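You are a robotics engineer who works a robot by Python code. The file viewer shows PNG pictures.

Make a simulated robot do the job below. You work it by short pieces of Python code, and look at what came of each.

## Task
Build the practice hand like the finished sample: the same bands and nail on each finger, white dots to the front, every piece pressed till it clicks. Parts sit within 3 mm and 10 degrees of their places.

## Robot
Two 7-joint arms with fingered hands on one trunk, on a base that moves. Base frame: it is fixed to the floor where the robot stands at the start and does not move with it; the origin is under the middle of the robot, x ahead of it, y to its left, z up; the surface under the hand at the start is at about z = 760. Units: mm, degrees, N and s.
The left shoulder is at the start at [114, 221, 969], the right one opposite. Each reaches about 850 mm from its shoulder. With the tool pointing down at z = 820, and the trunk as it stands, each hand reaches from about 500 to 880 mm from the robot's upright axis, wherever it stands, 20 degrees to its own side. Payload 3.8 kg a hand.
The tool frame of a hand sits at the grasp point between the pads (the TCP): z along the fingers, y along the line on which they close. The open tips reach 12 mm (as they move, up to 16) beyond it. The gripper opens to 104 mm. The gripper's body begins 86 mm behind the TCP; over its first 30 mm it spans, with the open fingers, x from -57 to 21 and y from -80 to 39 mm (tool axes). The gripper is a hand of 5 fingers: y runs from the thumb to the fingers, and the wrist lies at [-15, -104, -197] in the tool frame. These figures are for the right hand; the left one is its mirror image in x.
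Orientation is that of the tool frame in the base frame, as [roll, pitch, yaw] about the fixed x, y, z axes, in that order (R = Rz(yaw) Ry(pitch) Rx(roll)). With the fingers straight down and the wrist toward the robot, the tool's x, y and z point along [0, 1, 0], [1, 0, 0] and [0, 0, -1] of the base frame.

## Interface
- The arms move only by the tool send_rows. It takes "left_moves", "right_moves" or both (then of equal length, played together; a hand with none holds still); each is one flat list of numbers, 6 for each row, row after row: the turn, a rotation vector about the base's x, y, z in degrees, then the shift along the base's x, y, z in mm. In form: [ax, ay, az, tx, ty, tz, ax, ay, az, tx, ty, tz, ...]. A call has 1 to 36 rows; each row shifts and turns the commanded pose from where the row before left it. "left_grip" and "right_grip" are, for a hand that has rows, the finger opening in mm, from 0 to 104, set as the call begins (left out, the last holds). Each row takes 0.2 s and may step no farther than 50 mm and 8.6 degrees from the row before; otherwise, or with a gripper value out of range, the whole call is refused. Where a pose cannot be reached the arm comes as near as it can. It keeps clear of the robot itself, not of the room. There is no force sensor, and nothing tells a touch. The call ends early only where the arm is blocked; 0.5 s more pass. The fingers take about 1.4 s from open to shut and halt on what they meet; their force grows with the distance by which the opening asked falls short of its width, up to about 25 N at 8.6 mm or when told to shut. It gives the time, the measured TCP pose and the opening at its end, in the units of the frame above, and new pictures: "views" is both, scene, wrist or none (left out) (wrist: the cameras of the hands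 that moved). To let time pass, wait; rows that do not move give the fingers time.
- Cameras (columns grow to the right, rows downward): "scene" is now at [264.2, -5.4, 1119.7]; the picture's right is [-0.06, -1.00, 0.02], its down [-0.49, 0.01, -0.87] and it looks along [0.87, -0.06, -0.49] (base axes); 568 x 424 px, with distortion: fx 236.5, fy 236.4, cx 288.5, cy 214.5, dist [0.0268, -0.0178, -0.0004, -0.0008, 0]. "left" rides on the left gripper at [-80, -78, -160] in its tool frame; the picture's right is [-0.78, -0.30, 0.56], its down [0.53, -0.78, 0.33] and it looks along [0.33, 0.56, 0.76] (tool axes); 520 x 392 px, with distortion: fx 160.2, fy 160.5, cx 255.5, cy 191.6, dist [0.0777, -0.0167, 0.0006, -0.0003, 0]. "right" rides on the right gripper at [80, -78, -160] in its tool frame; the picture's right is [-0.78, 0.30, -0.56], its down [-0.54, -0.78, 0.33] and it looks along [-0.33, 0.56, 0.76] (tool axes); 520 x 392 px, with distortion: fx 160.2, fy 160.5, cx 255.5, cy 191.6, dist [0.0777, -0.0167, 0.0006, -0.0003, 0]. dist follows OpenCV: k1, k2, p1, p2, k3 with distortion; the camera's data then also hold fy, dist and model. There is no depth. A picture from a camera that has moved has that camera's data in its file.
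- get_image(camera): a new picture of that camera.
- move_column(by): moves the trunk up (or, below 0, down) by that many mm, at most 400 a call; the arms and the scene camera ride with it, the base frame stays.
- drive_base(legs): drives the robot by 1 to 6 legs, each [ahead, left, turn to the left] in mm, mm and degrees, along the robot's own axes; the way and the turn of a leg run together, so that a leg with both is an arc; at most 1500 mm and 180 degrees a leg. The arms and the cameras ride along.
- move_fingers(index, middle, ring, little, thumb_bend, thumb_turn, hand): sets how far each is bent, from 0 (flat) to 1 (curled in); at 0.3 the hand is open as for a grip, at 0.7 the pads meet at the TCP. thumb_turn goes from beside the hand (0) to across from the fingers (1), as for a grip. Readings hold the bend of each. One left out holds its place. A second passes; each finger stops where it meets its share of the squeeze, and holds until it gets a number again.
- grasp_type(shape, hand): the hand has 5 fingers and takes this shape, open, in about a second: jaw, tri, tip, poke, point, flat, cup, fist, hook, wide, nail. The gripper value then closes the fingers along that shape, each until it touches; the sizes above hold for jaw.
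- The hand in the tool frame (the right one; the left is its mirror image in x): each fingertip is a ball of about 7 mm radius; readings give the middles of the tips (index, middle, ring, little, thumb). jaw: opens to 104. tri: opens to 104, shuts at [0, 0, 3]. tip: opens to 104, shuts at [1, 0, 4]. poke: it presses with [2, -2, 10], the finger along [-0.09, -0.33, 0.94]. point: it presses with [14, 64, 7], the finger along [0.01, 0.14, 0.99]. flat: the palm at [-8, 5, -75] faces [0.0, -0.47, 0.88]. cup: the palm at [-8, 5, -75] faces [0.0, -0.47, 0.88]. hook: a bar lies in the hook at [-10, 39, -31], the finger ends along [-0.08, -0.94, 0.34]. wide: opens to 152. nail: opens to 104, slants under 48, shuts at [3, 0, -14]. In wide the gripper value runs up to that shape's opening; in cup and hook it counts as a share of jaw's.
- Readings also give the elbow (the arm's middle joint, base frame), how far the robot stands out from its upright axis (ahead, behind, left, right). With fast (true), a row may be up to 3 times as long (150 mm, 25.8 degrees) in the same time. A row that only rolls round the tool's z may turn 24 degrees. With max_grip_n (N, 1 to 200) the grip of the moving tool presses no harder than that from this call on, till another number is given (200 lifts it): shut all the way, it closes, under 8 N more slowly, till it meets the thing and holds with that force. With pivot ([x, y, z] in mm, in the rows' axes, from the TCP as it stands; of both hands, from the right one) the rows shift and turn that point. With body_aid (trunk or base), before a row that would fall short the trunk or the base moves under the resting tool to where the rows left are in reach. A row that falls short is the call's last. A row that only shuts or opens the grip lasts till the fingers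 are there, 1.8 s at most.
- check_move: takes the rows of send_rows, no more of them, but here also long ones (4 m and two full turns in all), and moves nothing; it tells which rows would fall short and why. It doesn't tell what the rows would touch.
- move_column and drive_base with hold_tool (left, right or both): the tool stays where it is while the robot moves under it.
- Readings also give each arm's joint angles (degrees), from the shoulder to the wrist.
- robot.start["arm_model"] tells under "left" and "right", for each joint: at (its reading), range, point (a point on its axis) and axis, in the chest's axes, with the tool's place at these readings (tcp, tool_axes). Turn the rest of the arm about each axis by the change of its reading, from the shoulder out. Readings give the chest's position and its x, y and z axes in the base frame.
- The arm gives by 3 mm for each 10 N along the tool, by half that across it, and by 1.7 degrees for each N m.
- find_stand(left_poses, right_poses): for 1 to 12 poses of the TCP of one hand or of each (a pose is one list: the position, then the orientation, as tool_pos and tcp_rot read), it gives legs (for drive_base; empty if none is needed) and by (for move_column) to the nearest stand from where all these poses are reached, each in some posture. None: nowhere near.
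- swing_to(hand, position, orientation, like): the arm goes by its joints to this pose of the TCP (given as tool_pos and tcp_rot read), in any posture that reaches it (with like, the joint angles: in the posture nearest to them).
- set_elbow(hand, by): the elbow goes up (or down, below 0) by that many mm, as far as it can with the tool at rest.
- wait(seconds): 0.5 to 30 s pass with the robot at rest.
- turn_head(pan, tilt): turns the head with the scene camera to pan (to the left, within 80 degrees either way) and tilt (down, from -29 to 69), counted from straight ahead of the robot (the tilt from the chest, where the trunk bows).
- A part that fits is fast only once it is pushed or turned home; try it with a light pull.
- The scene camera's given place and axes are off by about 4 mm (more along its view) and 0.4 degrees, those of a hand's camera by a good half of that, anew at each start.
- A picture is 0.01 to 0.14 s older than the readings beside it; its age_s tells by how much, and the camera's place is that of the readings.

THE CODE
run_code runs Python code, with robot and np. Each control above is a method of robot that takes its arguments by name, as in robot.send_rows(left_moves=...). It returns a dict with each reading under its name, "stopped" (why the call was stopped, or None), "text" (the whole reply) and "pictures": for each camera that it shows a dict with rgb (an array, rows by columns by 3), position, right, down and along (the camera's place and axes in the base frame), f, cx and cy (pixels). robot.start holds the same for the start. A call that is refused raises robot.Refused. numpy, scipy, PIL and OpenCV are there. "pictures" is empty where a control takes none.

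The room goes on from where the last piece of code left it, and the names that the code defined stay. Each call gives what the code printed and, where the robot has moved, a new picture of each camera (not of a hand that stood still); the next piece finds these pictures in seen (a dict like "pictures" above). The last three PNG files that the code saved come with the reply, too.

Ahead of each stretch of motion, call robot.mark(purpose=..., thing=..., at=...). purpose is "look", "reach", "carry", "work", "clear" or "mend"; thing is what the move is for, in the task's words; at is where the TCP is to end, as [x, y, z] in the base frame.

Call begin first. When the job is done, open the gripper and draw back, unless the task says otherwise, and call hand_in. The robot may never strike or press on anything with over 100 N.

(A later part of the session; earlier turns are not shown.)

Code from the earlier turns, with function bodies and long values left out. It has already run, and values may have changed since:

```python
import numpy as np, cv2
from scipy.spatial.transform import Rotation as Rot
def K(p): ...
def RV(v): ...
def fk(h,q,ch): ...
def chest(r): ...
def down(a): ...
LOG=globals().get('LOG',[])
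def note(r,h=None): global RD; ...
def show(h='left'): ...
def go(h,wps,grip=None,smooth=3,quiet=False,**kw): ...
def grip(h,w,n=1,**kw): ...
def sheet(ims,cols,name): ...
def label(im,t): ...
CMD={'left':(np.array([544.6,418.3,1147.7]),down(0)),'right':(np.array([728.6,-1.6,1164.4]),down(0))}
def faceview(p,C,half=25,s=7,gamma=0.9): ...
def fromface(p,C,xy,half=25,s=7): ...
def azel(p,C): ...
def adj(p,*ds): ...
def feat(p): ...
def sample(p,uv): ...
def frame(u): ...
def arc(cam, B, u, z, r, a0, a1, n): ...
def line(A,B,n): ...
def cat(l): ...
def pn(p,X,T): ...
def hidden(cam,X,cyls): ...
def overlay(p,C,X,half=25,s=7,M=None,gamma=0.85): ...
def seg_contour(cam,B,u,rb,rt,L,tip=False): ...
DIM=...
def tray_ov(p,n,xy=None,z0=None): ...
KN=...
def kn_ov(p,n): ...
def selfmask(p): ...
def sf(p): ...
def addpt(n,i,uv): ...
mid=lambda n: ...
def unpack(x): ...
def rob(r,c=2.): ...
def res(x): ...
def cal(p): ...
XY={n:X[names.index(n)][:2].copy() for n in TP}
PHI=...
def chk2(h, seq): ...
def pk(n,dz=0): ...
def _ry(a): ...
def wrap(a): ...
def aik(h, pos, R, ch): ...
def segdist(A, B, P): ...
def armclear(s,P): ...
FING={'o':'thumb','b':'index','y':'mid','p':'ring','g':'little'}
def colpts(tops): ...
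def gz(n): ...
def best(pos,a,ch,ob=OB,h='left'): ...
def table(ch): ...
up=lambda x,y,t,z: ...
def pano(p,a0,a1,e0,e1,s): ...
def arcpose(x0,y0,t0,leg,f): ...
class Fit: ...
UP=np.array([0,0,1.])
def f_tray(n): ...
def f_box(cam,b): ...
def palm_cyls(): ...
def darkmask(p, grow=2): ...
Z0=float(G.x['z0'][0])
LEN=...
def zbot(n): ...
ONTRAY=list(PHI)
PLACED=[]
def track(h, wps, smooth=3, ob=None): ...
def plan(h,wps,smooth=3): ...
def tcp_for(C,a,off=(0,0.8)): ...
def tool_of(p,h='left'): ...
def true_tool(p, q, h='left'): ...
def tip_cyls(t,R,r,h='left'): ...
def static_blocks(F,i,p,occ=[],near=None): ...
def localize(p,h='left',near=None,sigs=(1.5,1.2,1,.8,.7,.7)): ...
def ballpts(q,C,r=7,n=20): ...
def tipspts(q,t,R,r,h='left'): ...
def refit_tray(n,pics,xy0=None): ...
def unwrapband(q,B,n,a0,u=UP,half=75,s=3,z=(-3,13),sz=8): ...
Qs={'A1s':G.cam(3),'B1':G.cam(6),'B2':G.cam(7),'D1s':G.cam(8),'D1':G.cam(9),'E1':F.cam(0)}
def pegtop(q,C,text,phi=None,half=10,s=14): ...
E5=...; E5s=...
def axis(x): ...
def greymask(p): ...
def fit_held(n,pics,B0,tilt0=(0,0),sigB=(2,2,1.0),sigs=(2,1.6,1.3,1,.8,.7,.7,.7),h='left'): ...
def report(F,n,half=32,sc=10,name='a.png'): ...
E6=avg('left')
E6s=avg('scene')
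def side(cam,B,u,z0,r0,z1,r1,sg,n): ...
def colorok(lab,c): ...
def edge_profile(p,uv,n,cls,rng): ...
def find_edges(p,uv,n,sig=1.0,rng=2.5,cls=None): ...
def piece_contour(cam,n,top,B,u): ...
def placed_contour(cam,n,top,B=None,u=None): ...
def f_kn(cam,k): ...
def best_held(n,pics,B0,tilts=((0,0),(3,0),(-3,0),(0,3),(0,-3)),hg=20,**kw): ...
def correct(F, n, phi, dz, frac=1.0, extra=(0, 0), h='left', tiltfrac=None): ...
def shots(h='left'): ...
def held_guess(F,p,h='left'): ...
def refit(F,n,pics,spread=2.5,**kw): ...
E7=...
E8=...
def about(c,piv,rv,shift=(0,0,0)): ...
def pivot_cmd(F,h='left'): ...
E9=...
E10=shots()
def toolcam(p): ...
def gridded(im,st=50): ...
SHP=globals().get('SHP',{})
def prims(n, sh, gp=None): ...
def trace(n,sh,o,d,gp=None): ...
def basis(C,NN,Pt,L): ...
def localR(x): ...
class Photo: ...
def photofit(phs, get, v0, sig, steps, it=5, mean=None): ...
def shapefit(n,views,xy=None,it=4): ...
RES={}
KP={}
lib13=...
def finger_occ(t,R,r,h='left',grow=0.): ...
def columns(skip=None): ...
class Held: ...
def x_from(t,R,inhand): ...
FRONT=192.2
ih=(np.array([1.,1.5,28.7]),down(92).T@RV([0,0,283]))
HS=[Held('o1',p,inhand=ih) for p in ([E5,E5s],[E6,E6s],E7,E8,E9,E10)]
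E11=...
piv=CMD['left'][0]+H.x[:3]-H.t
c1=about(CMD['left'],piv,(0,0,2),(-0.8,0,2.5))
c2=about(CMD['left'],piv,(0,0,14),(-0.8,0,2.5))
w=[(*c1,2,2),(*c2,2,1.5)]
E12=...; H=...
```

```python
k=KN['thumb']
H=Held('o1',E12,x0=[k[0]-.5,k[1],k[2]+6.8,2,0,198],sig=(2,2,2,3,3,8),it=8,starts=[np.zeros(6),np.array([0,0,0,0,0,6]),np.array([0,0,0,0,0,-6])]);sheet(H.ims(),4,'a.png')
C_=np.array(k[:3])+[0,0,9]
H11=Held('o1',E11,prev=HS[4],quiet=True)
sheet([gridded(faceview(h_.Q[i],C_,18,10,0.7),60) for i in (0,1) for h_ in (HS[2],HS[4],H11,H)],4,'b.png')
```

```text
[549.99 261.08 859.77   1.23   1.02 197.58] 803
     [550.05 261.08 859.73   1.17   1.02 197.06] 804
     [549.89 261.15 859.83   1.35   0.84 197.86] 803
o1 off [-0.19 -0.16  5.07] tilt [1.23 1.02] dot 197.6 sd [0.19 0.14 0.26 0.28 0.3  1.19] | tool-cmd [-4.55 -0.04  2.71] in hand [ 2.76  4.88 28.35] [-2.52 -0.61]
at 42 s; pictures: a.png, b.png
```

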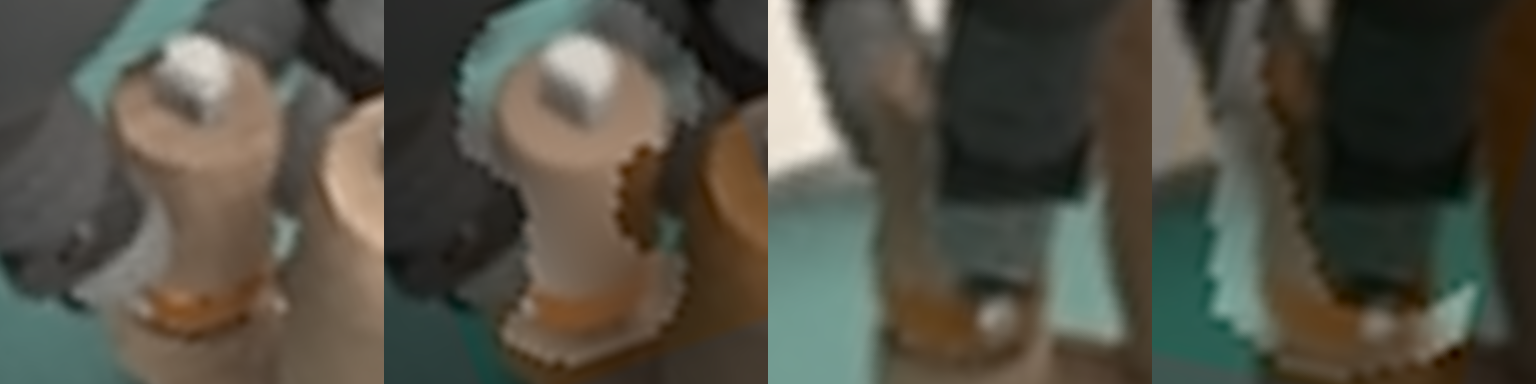

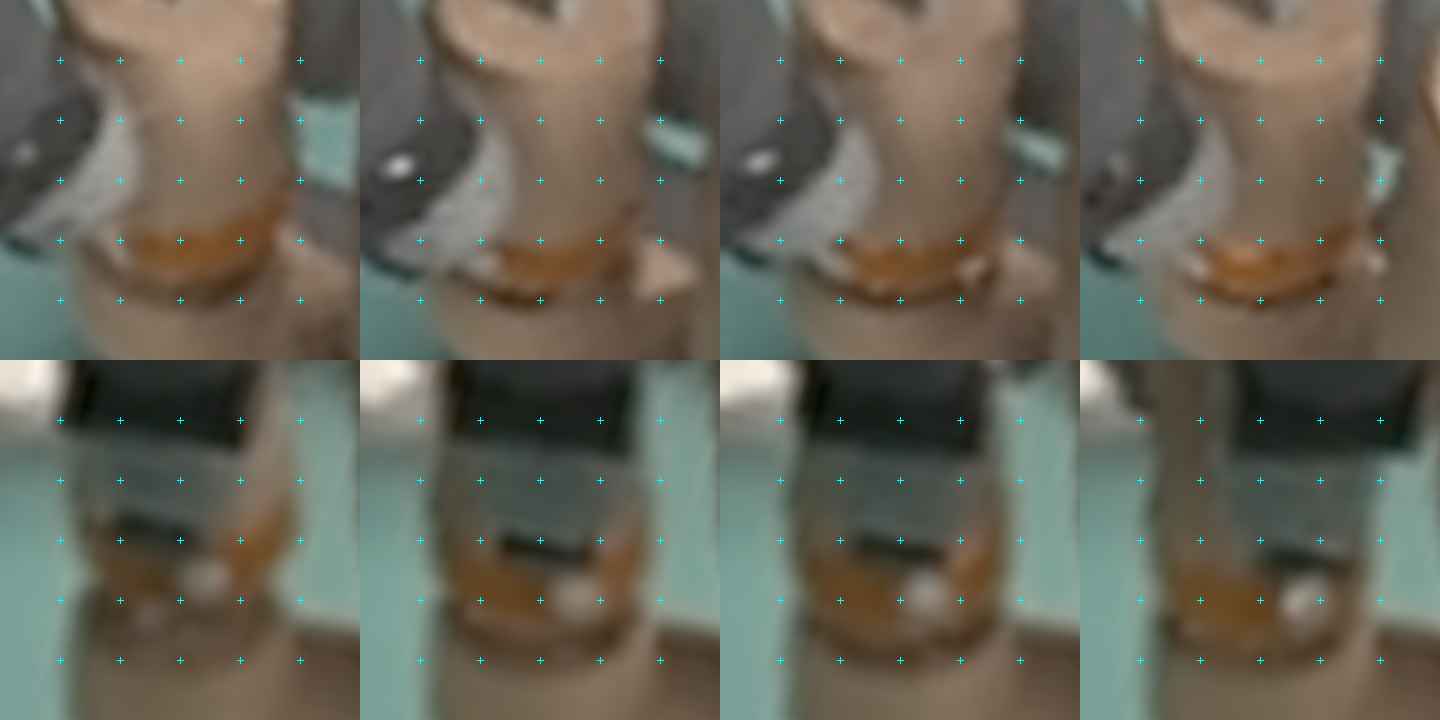

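```python
piv=CMD['left'][0]+H.x[:3]-H.t
c1=about(CMD['left'],piv,(0,0,-6),(1.2,0.2,-1));c2=(c1[0]+[0,0,-6],c1[1])
w=[(*c1,2,2),(*c2,1.0)]
if plan('left',w,1):
    go('left',w,smooth=1)
    E13=shots();H=Held('o1',E13,x0=[k[0],k[1],k[2]+2.5,1,0,193],sig=(1,1,4,3,3,8),starts=[np.array([0,0,z,0,0,0]) for z in (-2.5,0,2.5)]);sheet(H.ims(),4,'a.png')
```

```text
9 rows: every row is in reach
   model: arm clearance 145, ik err 0.1, q end [ 20. 125.  22. 140.  93. -85. 114.] elbow [ 505.  596. 1147.]
left t 44.4 pos [549.9 259.7 888.6] yaw 4.4 err [-2.03 -0.24  9.93] rot [-0.49 -0.34  0.49] open 11.1 stopped None
   q [20.9, 125.2, 22.7, 139.8, 94.5, -85.9, 114.3] elbow [501.0, 599.7, 1149.3] chest [107.8, 364.7, 986.8]
   tips [[-9.2, 10.9, 3.7], [8.7, 14.6, 2.8], [25.1, -3.2, -65.1], [36.7, -5.6, -71.2], [-0.7, -13.9, 2.7]] [0.67, 0.66, 1.0, 1.0, 0.65, 1.0]
     [549.83 261.44 854.73   4.25   3.25 191.07] 928
     [549.34 261.4  859.3    2.11   1.05 195.75] 781
     [549.54 261.53 859.15   1.92   1.01 196.54] 775
o1 off [-0.65  0.28  4.45] tilt [1.92 1.01] dot 196.5 sd [0.21 0.16 0.28 0.29 0.29 1.43] | tool-cmd [-3.56 -1.47 10.22] in hand [ 4.66  2.4  29.46] [-2.46  0.07]
at 44 s; pictures: scene, left, a.png
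```

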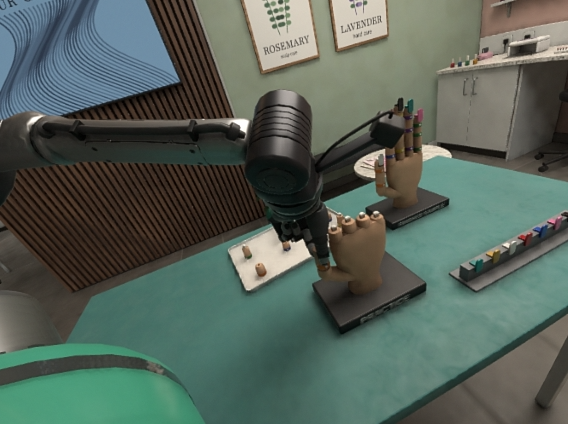

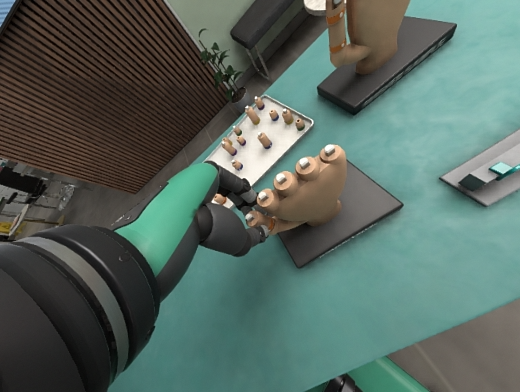

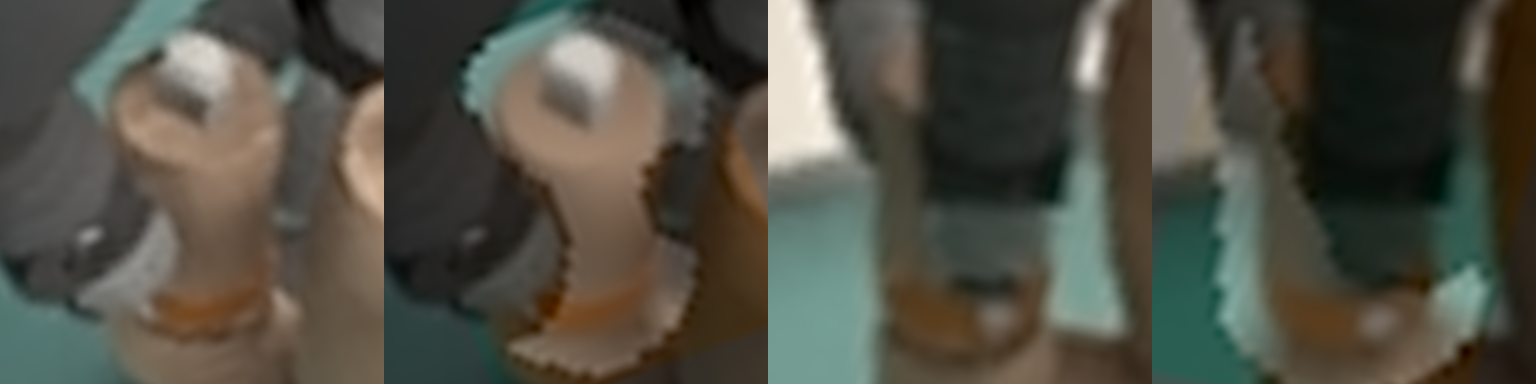

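```python
sheet([label(gridded(faceview(toolcam(p),(0,0,5),45,5,0.6)),nm) for nm,p in [('E7',E7[0]),('E9',E9[0]),('E11',E11[0]),('E12',E12[0]),('E13',E13[0]),('E5',E5)]],3,'a.png')
C_=np.array(k[:3])+[0,-8,25]
sheet([faceview(h_.Q[1],C_,40,9,0.55) for h_ in (H11,H)],2,'b.png')
for l in LOG[-12:]:
    r=l[2]; p,R,pts,axs=fk('left',r['left_joint angles'],chest(r)); print(r['clock'],p-l[1]['left'][0],np.array(r['left_tool_pos'])-l[1]['left'][0],r['left_bend'])
```

```text
24.4 [ 1.05  0.44 -0.72] [-0.1   0.72  0.1 ] [0.56, 0.56, 0.95, 0.96, 0.57, 1.0]
26.3 [1.3  0.08 0.05] [-0.66  0.46  0.  ] [0.57, 0.57, 0.95, 0.96, 0.58, 1.0]
28.2 [0.83 1.37 0.14] [-0.26  0.66 -0.9 ] [0.65, 0.64, 1.0, 1.0, 0.64, 1.0]
32.6 [-0.71  1.24 -1.18] [-0.98  1.78 -1.1 ] [0.66, 0.65, 1.0, 1.0, 0.65, 1.0]
34.1 [-3.29  2.16  0.55] [-1.38  2.28 -0.8 ] [0.66, 0.66, 1.0, 1.0, 0.65, 1.0]
35.2 [-2.9   2.59  0.21] [-1.47  1.41 -0.66] [0.66, 0.64, 1.0, 1.0, 0.65, 1.0]
36.9 [-3.19  3.01  4.13] [-1.42  2.    2.63] [0.67, 0.66, 1.0, 1.0, 0.65, 1.0]
38.0 [-3.48  2.01  2.7 ] [-1.65  1.57  1.03] [0.67, 0.66, 1.0, 1.0, 0.65, 1.0]
38.9 [-2.13  2.13  2.95] [-0.75  0.47  1.83] [0.66, 0.65, 1.0, 1.0, 0.65, 1.0]
40.1 [-2.03  1.2   6.69] [-0.45  1.87  6.33] [0.66, 0.65, 1.0, 1.0, 0.65, 1.0]
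42.5 [-2.26  0.13  4.11] [-2.8   0.15  3.93] [0.67, 0.65, 1.0, 1.0, 0.65, 1.0]
44.4 [-3.08  0.69 10.75] [-2.03 -0.24  9.93] [0.67, 0.66, 1.0, 1.0, 0.65, 1.0]
at 44 s; pictures: a.png, b.png
```

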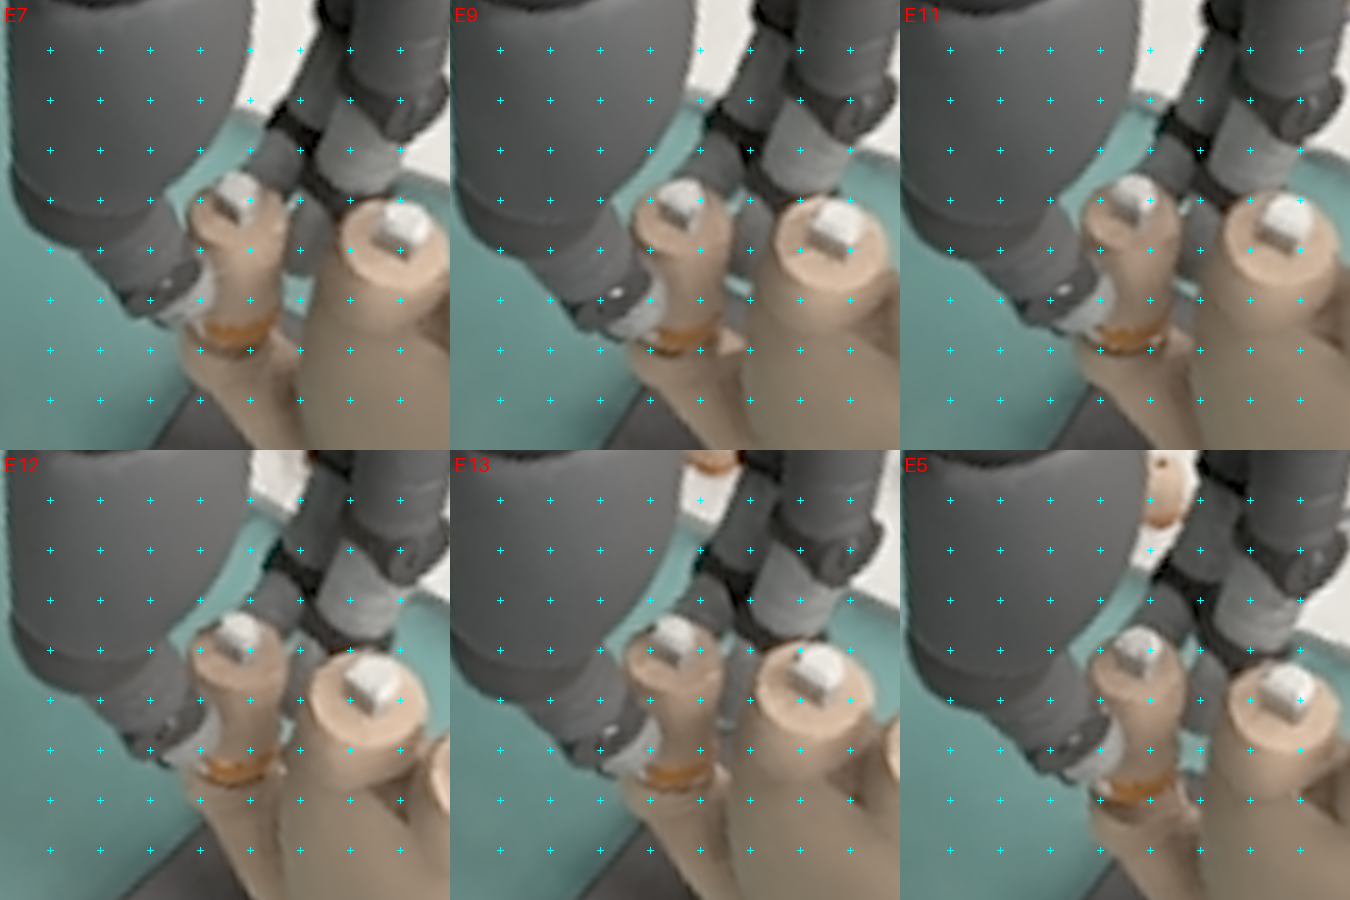

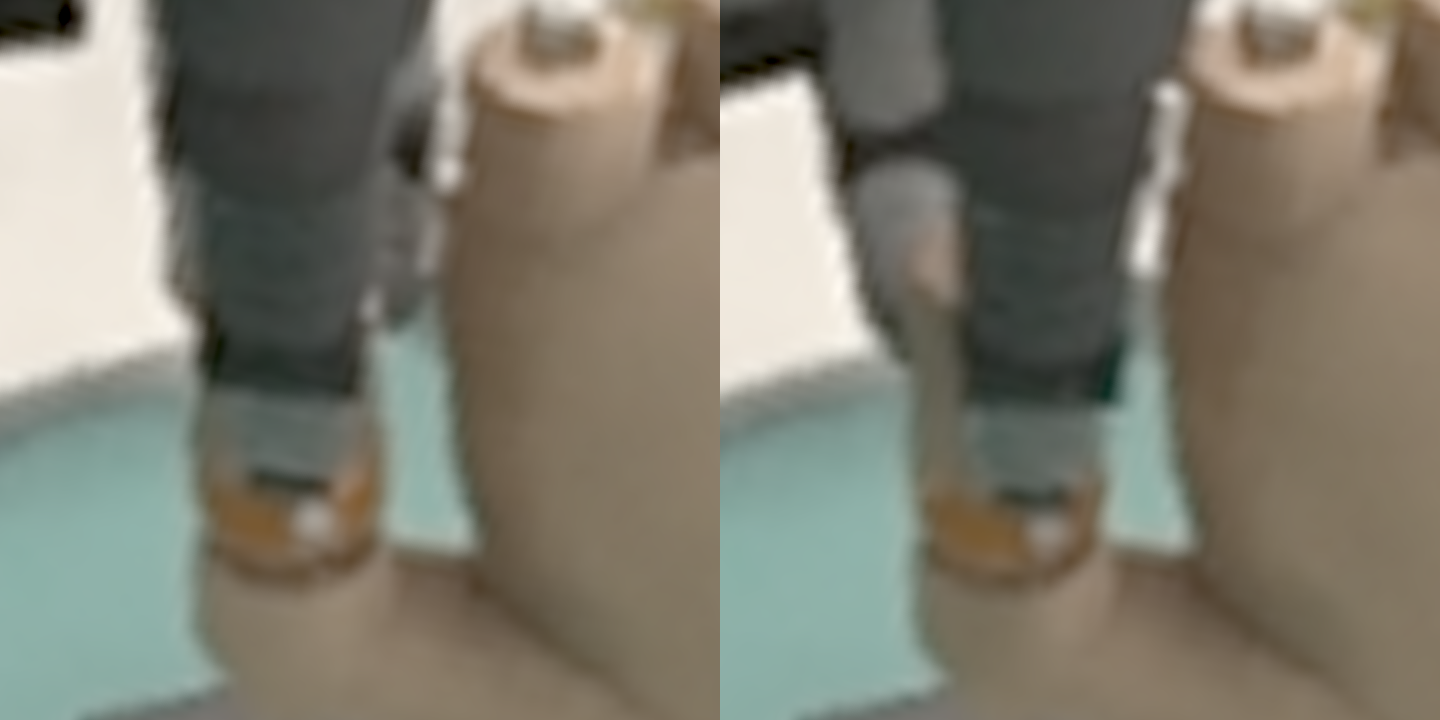

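```python
c1=(CMD['left'][0]+[0,0.8,9.3],CMD['left'][1])
go('left',[(*c1,3)],smooth=1)
E14=shots()
grip('left',26)
E15=shots()
H14=Held('o1',E14,x0=[k[0],k[1],k[2]+4.5,1,0,193],sig=(1,1,4,3,3,8))
H=Held('o1',E15,x0=[k[0],k[1],k[2]+2.5,0,0,193],sig=(1,1,4,3,3,8),starts=[np.array([0,0,z,0,0,0]) for z in (-2.5,0,2.5)]);sheet(H14.ims(28,7)+H.ims(28,7),4,'a.png')
```

```text
left t 45.4 pos [549.4 261.6 890.2] yaw 4.3 err [-2.53  0.86  2.23] rot [-0.22  0.09  0.37] open 10.8 stopped None
   q [21.4, 125.1, 22.9, 139.7, 95.2, -86.3, 113.8] elbow [502.8, 600.6, 1149.5] chest [109.4, 364.8, 984.8]
   tips [[-9.2, 10.9, 3.7], [9.7, 14.0, 3.2], [25.1, -3.2, -65.1], [36.7, -5.6, -71.2], [-0.7, -13.9, 2.7]] [0.66, 0.65, 1.0, 1.0, 0.65, 1.0]
left t 46.9 pos [549.8 261.4 886.5] yaw 4.3 err [-2.13  0.66 -1.47] rot [-0.13  0.19  0.36] open 24.4 stopped None
   q [21.4, 124.9, 22.6, 139.8, 95.1, -86.3, 113.7] elbow [505.5, 600.6, 1148.0] chest [109.7, 365.1, 985.0]
   tips [[-8.7, 19.6, 3.2], [9.1, 20.3, 4.7], [25.0, -7.5, -57.6], [36.1, -7.7, -63.3], [-0.3, -21.2, 3.7]] [0.6, 0.6, 0.96, 0.97, 0.61, 1.0]
o1 off [-0.65 -0.08  4.49] tilt [1.9  1.91] dot 196.0 sd [0.2  0.14 0.25 0.3  0.31 1.29] | tool-cmd [-4.1  -0.02  3.24] in hand [ 2.04  3.01 31.86] [-1.33 -0.26]
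     [549.79 261.31 856.46   1.92   3.11 195.73] 820
     [549.55 261.33 859.82   0.76   1.3  194.47] 721
     [549.55 261.35 859.82   0.79   1.28 194.29] 720
o1 off [-0.64  0.1   5.12] tilt [0.79 1.28] dot 194.3 sd [0.17 0.15 0.27 0.26 0.31 1.53] | tool-cmd [-2.88  0.36  0.02] in hand [ 1.63  1.68 28.07] [-1.67 -1.49]
at 47 s; pictures: scene, left, a.png
```

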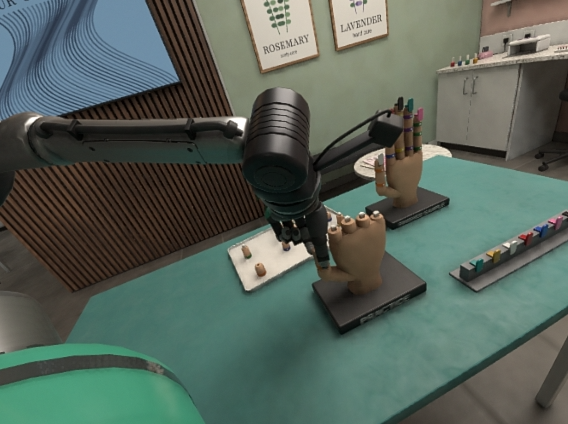

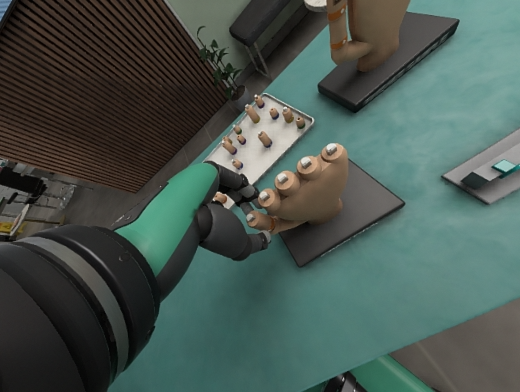

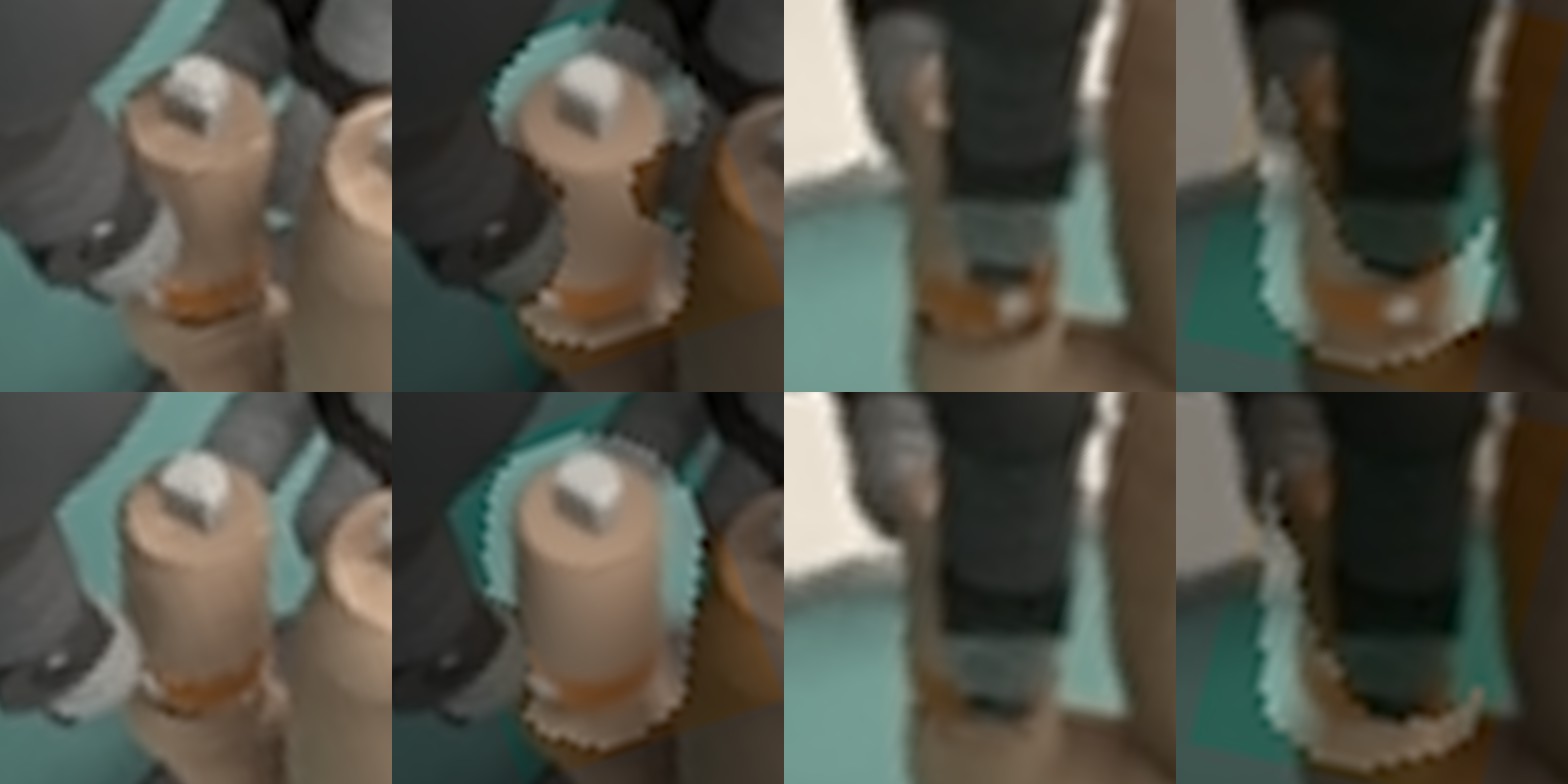

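```python
robot.mark(purpose="work",thing="press the orange base segment till it clicks",at=[k[0],k[1],905.])
p0=CMD['left'][0]
w=[(p0+[0,0,22],CMD['left'][1],12),(p0+[0,3,55],down(12),25)]
if plan('left',w,2):
    go('left',w,smooth=2)
    r=robot.grasp_type(shape='poke',hand='left');note(r);show()
    E16=shots()
    H=Held('o1',E16,x0=[k[0],k[1],k[2]+4.5,0,0,193],sig=(1,1,4,3,3,8))
    sheet(H.ims(28,7),4,'a.png')
    sheet([faceview(H.Q[i],np.array(k[:3])+[0,0,45],62,6,0.65) for i in (0,1)],2,'b.png')
```

```text
5 rows: every row is in reach
   model: arm clearance 153, ik err 0.2, q end [ 21. 133.  29. 131. 105. -94. 114.] elbow [ 480.  582. 1181.]
left t 48.4 pos [549.8 264.6 944.5] yaw 11.9 err [-2.13  0.86  1.53] rot [-0.43  0.11 -0.1 ] open 24.4 stopped None
   q [22.0, 132.5, 28.9, 132.1, 105.2, -93.6, 113.8] elbow [478.3, 585.4, 1184.1] chest [109.7, 365.0, 985.0]
   tips [[-8.7, 19.6, 3.2], [9.1, 20.3, 4.7], [25.5, -7.5, -55.2], [36.2, -8.1, -61.7], [-0.3, -21.2, 3.7]] [0.6, 0.6, 0.95, 0.96, 0.61, 1.0]
left t 50.0 pos [549.6 264.3 944.4] yaw 11.8 err [-2.33  0.56  1.43] rot [-0.43  0.11 -0.2 ] open 0.0 stopped None
   q [21.9, 132.6, 29.0, 132.1, 105.2, -93.5, 113.7] elbow [478.3, 585.4, 1184.1] chest [109.6, 365.0, 985.0]
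   tips [[-2.3, 3.3, 4.1], [9.4, -3.1, -41.4], [24.8, -6.2, -52.3], [37.8, -7.1, -55.3], [-11.1, 0.5, -37.8]] [0.68, 0.9, 0.93, 0.92, 1.0, 0.93]
o1 off [-0.19 -0.09  3.52] tilt [1.32 2.59] dot 195.0 sd [0.14 0.12 0.13 0.25 0.23 1.14] | tool-cmd [-2.86  0.15  1.28] in hand [-2.14  0.68 86.05] [1.78 1.59]
at 50 s; pictures: scene, left, a.png, b.png
```

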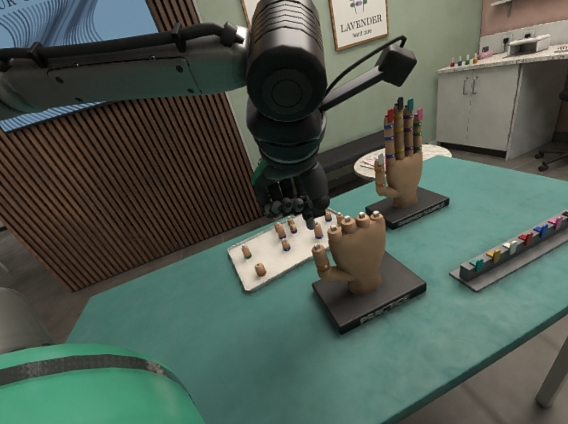

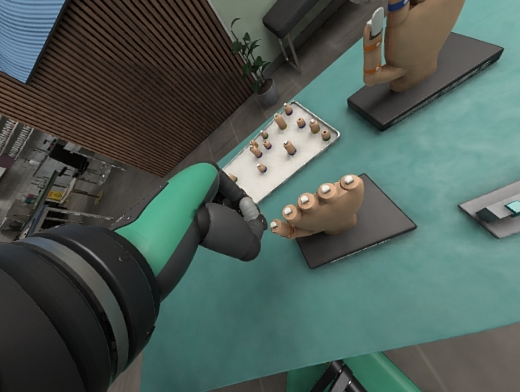

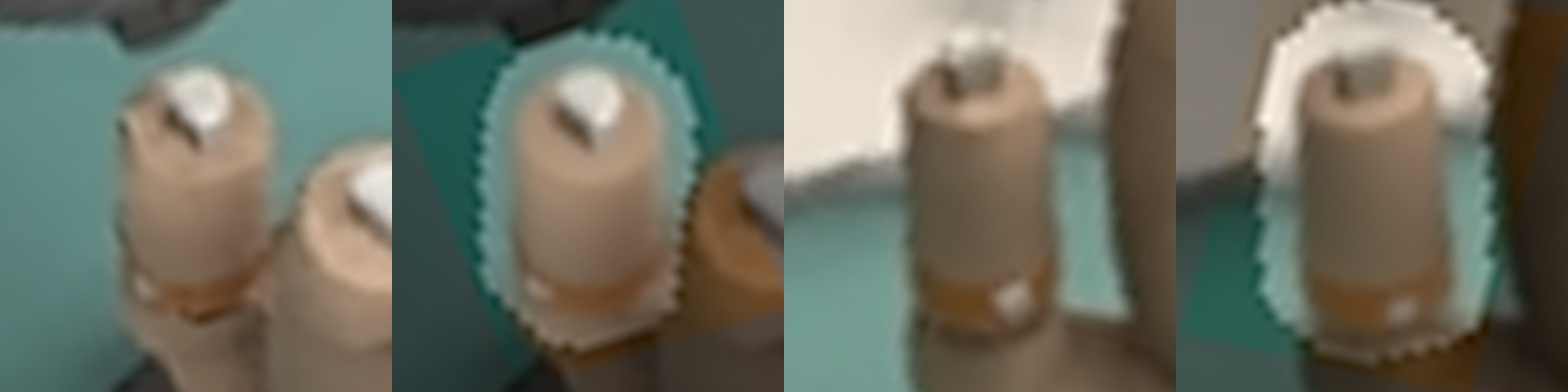

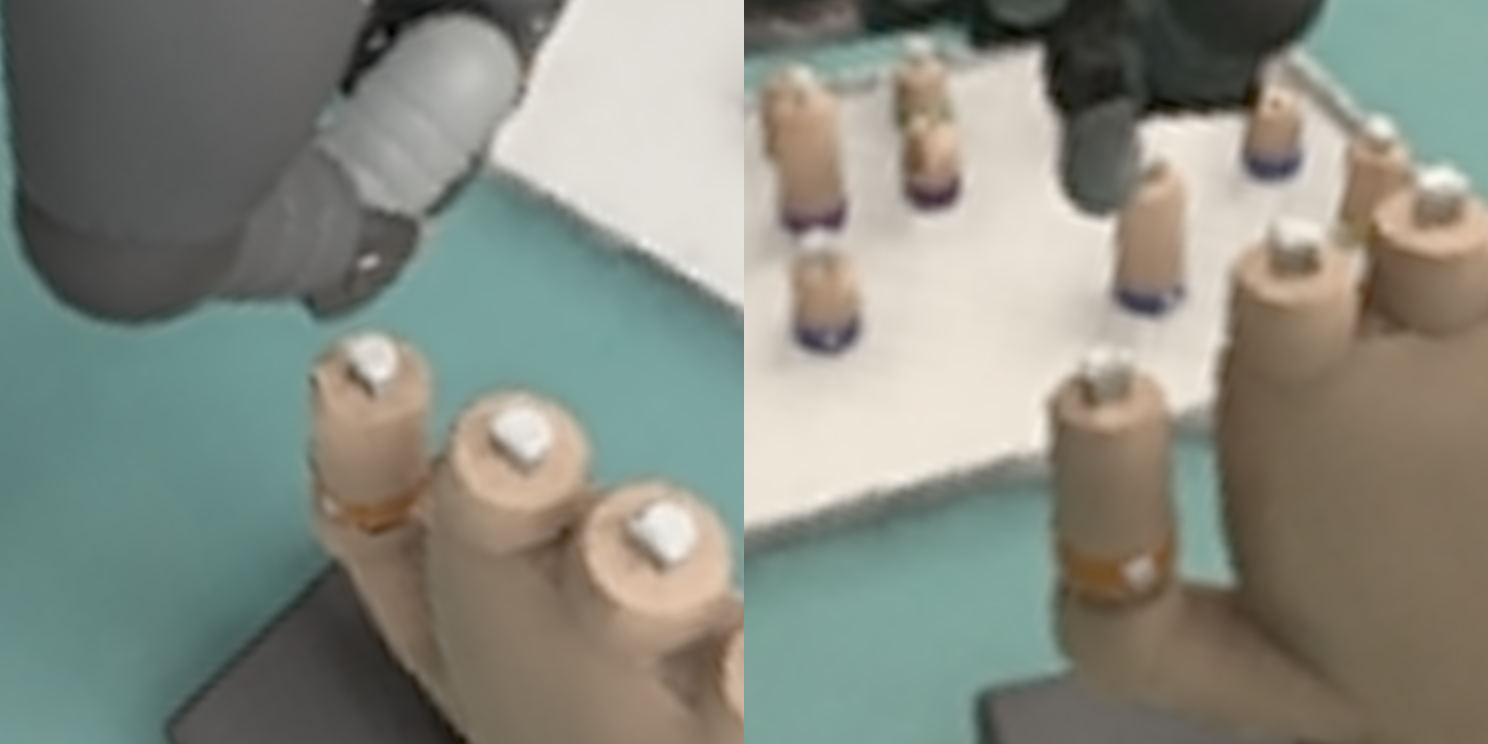

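```python
p0,R0=CMD['left'];tt=np.array([550.9,262.2,0])-H.R@np.array([-2.2,1.0,0]);xy=(p0+tt-H.t)[:2]
w=[(np.r_[xy,918],R0,12),(np.r_[xy,905.5],R0,2)]
def seatfit(n,pics,z=2.,show_=True,starts=(-2,0,2)):
    k=KN[FING[n[0]]];H=Held(n,pics,x0=[k[0],k[1],zbot(n)+z,0,0,FRONT],sig=(1,1,4,3,3,6),starts=[np.array([0,0,d,0,0,0]) for d in starts])
    if show_: sheet(H.ims(28,7),4,'a.png')
    return H
if plan('left',w,2):
    go('left',w,smooth=2)
    E17=shots();H=seatfit('o1',E17)
    sheet([faceview(H.Q[i],np.array(k[:3])+[0,0,35],45,7,0.65) for i in (0,1)],2,'b.png')
```

```text
10 rows: every row is in reach
   model: arm clearance 165, ik err 0.3, q end [ 18. 133.  26. 135. 101. -90. 118.] elbow [ 488.  575. 1177.]
left t 52.5 pos [549.5 264.2 909.9] yaw 11.8 err [-2.83  0.2   4.4 ] rot [-0.88 -0.19 -0.2 ] open 0.0 stopped None
   q [19.5, 132.2, 26.6, 135.6, 101.3, -90.0, 118.1] elbow [488.2, 578.4, 1175.3] chest [108.6, 364.5, 985.2]
   tips [[-2.7, -3.3, 1.3], [9.3, -3.9, -46.6], [25.3, -6.9, -54.5], [38.6, -8.0, -62.1], [-6.4, -3.4, -40.8]] [0.72, 0.93, 0.95, 0.96, 1.0, 1.0]
     [549.75 261.36 854.88  -0.03   0.69 191.18] 669
     [549.85 261.25 855.28  -0.31   0.83 192.03] 667
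     [549.42 261.32 856.21   0.67   0.57 193.11] 707
o1 off [-0.33  0.01  0.58] tilt [-0.31  0.83] dot 192.0 sd [0.21 0.14 0.21 0.45 0.33 1.44] | tool-cmd [-3.59  0.61  4.8 ] in hand [-2.63  0.48 55.07] [-0.05 -0.23]
at 53 s; pictures: scene, left, a.png, b.png
```

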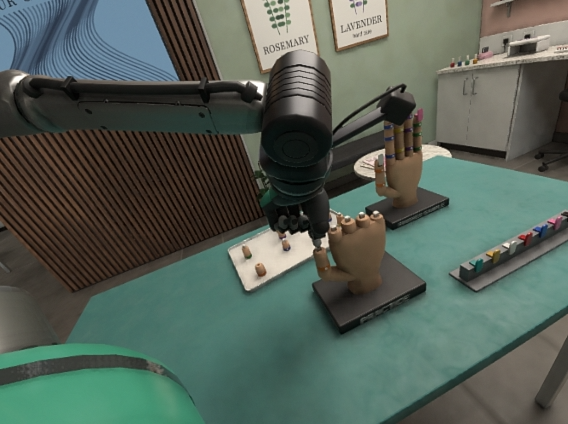

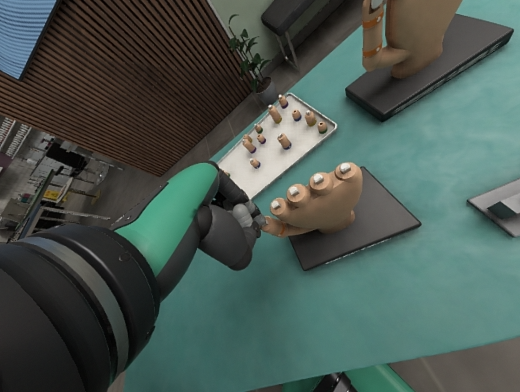

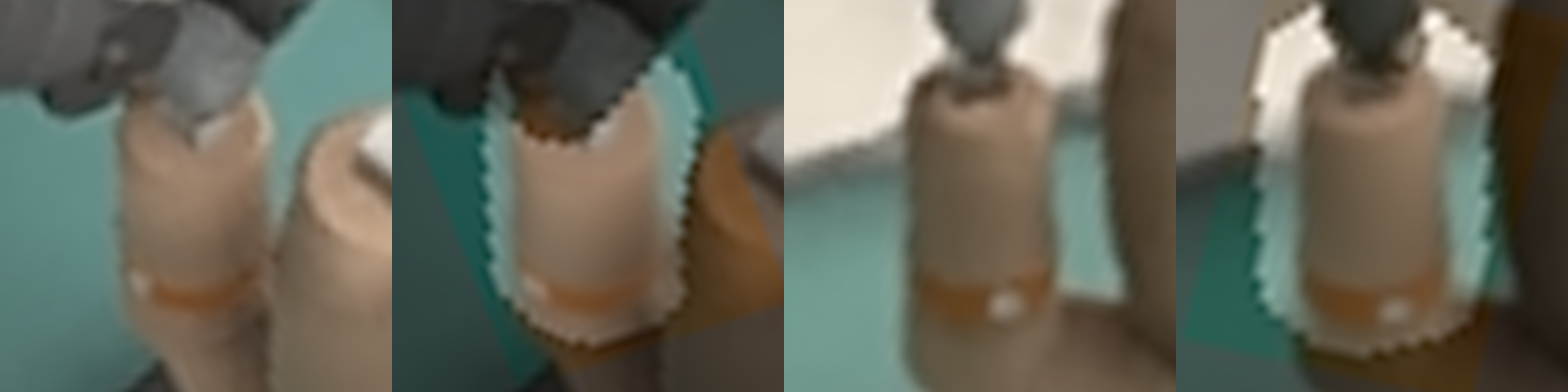

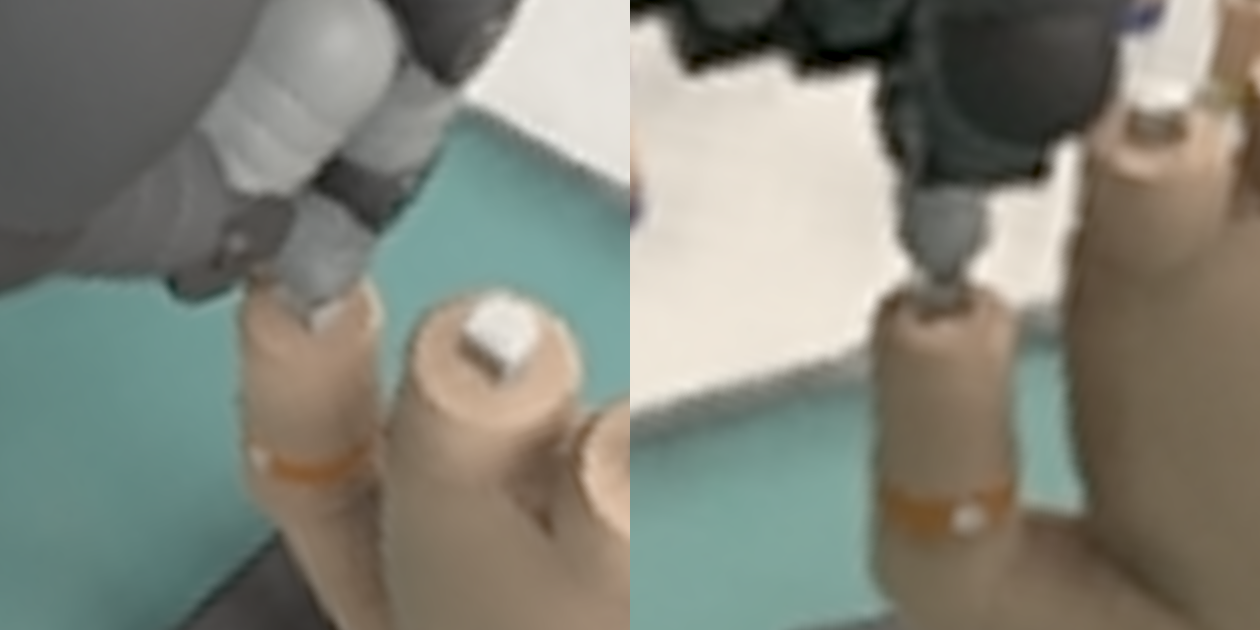

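```python
PLACED.append('o1')
def tipfit(n,views,phis,it=5):
    x0=np.r_[XY[n],Z0,0,0,PHI[n]]
    occ=[(*XY[m],Z0,Z0+LEN[m]+7,DIM[m][0]+1) for m in ONTRAY if m!=n]
    def get(v,k): return np.r_[v[:2],Z0,0,0,v[2]],list(v[3:10]),None
    best=None
    if len(phis)>1:
        phs=[Photo(Qs[v],n,x0,SHP[n],occ) for v in views];cs=[]
        for ph_ in phis:
            c=0
            for p_ in phs: p_.wt[:]=1;p_.linear(p_.cover(np.r_[x0[:5],ph_],SHP[n]),3);c+=p_.cost
            cs.append(round(c))
        print(dict(zip(phis,cs)));phis=[phis[int(np.argmin(cs))]]
    phs=[Photo(Qs[v],n,x0,SHP[n],occ) for v in views]
    v,sd,c=photofit(phs,get,[*x0[:2],phis[0],*SHP[n]],[1,1,10,.6,.6,1.2,1,1,1.2,1.5],[.25,.25,3,.25,.25,.3,.3,.4,.3,.5],it)
    print(n,v,'\n   sd',sd);return v,phs
ims=[]
for n,vs in {'p3':['B1','D1','E3','A1s'],'g3':['B2','D1','E1','E3'],'o3':['B1','B2','D1','D1s']}.items():
    v,phs=tipfit(n,vs,[PHI[n]]);RES[n]=v
    for p_ in phs[:3]: ims+=p_.pics(np.r_[XY[n],Z0+13],17,7)
sheet(ims,6,'a.png')
```

```text
p3 [820.93 294.24 127.35   9.1    8.74   6.17   3.71  24.78   5.82  11.75] 
   sd [0.02 0.02 0.85 0.03 0.05 0.05 0.26 0.05 0.11 0.2 ]
g3 [755.07 152.54  29.48   8.57   8.19   5.58   2.16  22.52   5.99  13.44] 
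   sd [0.02 0.02 0.43 0.03 0.03 0.02 0.11 0.07 0.05 0.18]
o3 [688.14 392.86  34.98  10.84  10.54   7.88   3.02  27.87   6.27  13.42] 
   sd [0.03 0.03 0.58 0.05 0.06 0.06 0.23 0.09 0.06 0.42]
at 53 s; pictures: a.png
```

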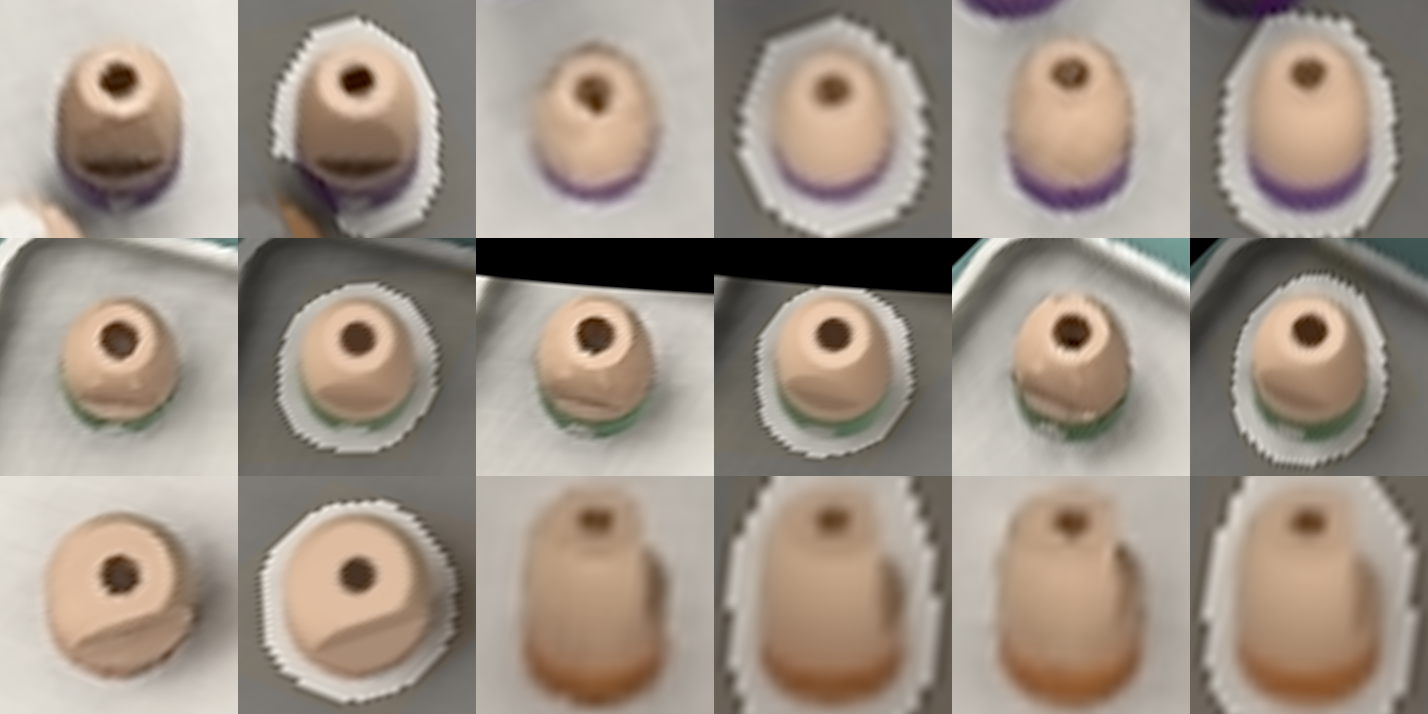

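```python
for n in ('p3','g3','o3'): SHP[n]=list(RES[n][3:10]);XY[n]=RES[n][:2].copy();PHI[n]=RES[n][2]
SHP['b3']=[9.4,9.05,6.3,3,24.1,6,12.5];SHP['y3']=[9.5,9.15,6.5,3,26.1,6,12.5]
ims=[]
for n,vs in {'b3':['B2','D1','E1','E3'],'y3':['B1','D1','E1','E3']}.items():
    v,phs=tipfit(n,vs,list(range(270,450,15)));RES[n]=v
    for p_ in phs: ims+=p_.pics(np.r_[XY[n],Z0+13],15,10);print(azel(p_.q,np.r_[XY[n],Z0+13]))
sheet(ims,4,'a.png')
```

```text
{270: 2142, 285: 2039, 300: 1951, 315: 1896, 330: 2042, 345: 2173, 360: 2264, 375: 2359, 390: 2447, 405: 2415, 420: 2294, 435: 2237}
b3 [828.74 191.07 314.49   9.51   8.96   6.46   3.69  23.92   5.9   13.23] 
   sd [0.01 0.01 1.18 0.03 0.04 0.02 0.25 0.11 0.09 0.33]
(np.float64(183.9115819522953), np.float64(86.09623252890515))
(np.float64(119.22803918585764), np.float64(84.70090704689842))
(np.float64(124.40485842637175), np.float64(80.93600586800797))
(np.float64(199.2243112989461), np.float64(88.48751512588672))
{270: 1405, 285: 1304, 300: 1258, 315: 1257, 330: 1261, 345: 1250, 360: 1152, 375: 1073, 390: 1083, 405: 1134, 420: 1162, 435: 1169}
y3 [849.77 336.28 379.42   9.48   9.1    6.48   3.93  25.55   5.96  13.02] 
   sd [0.02 0.02 1.21 0.04 0.06 0.05 0.29 0.05 0.09 0.52]
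(np.float64(148.9737254351072), np.float64(63.560555930266936))
(np.float64(255.47347158894226), np.float64(62.61555740680395))
(np.float64(251.34121720106143), np.float64(59.05284235915129))
(np.float64(260.14274695472466), np.float64(49.79736110634621))
at 53 s; pictures: a.png
```

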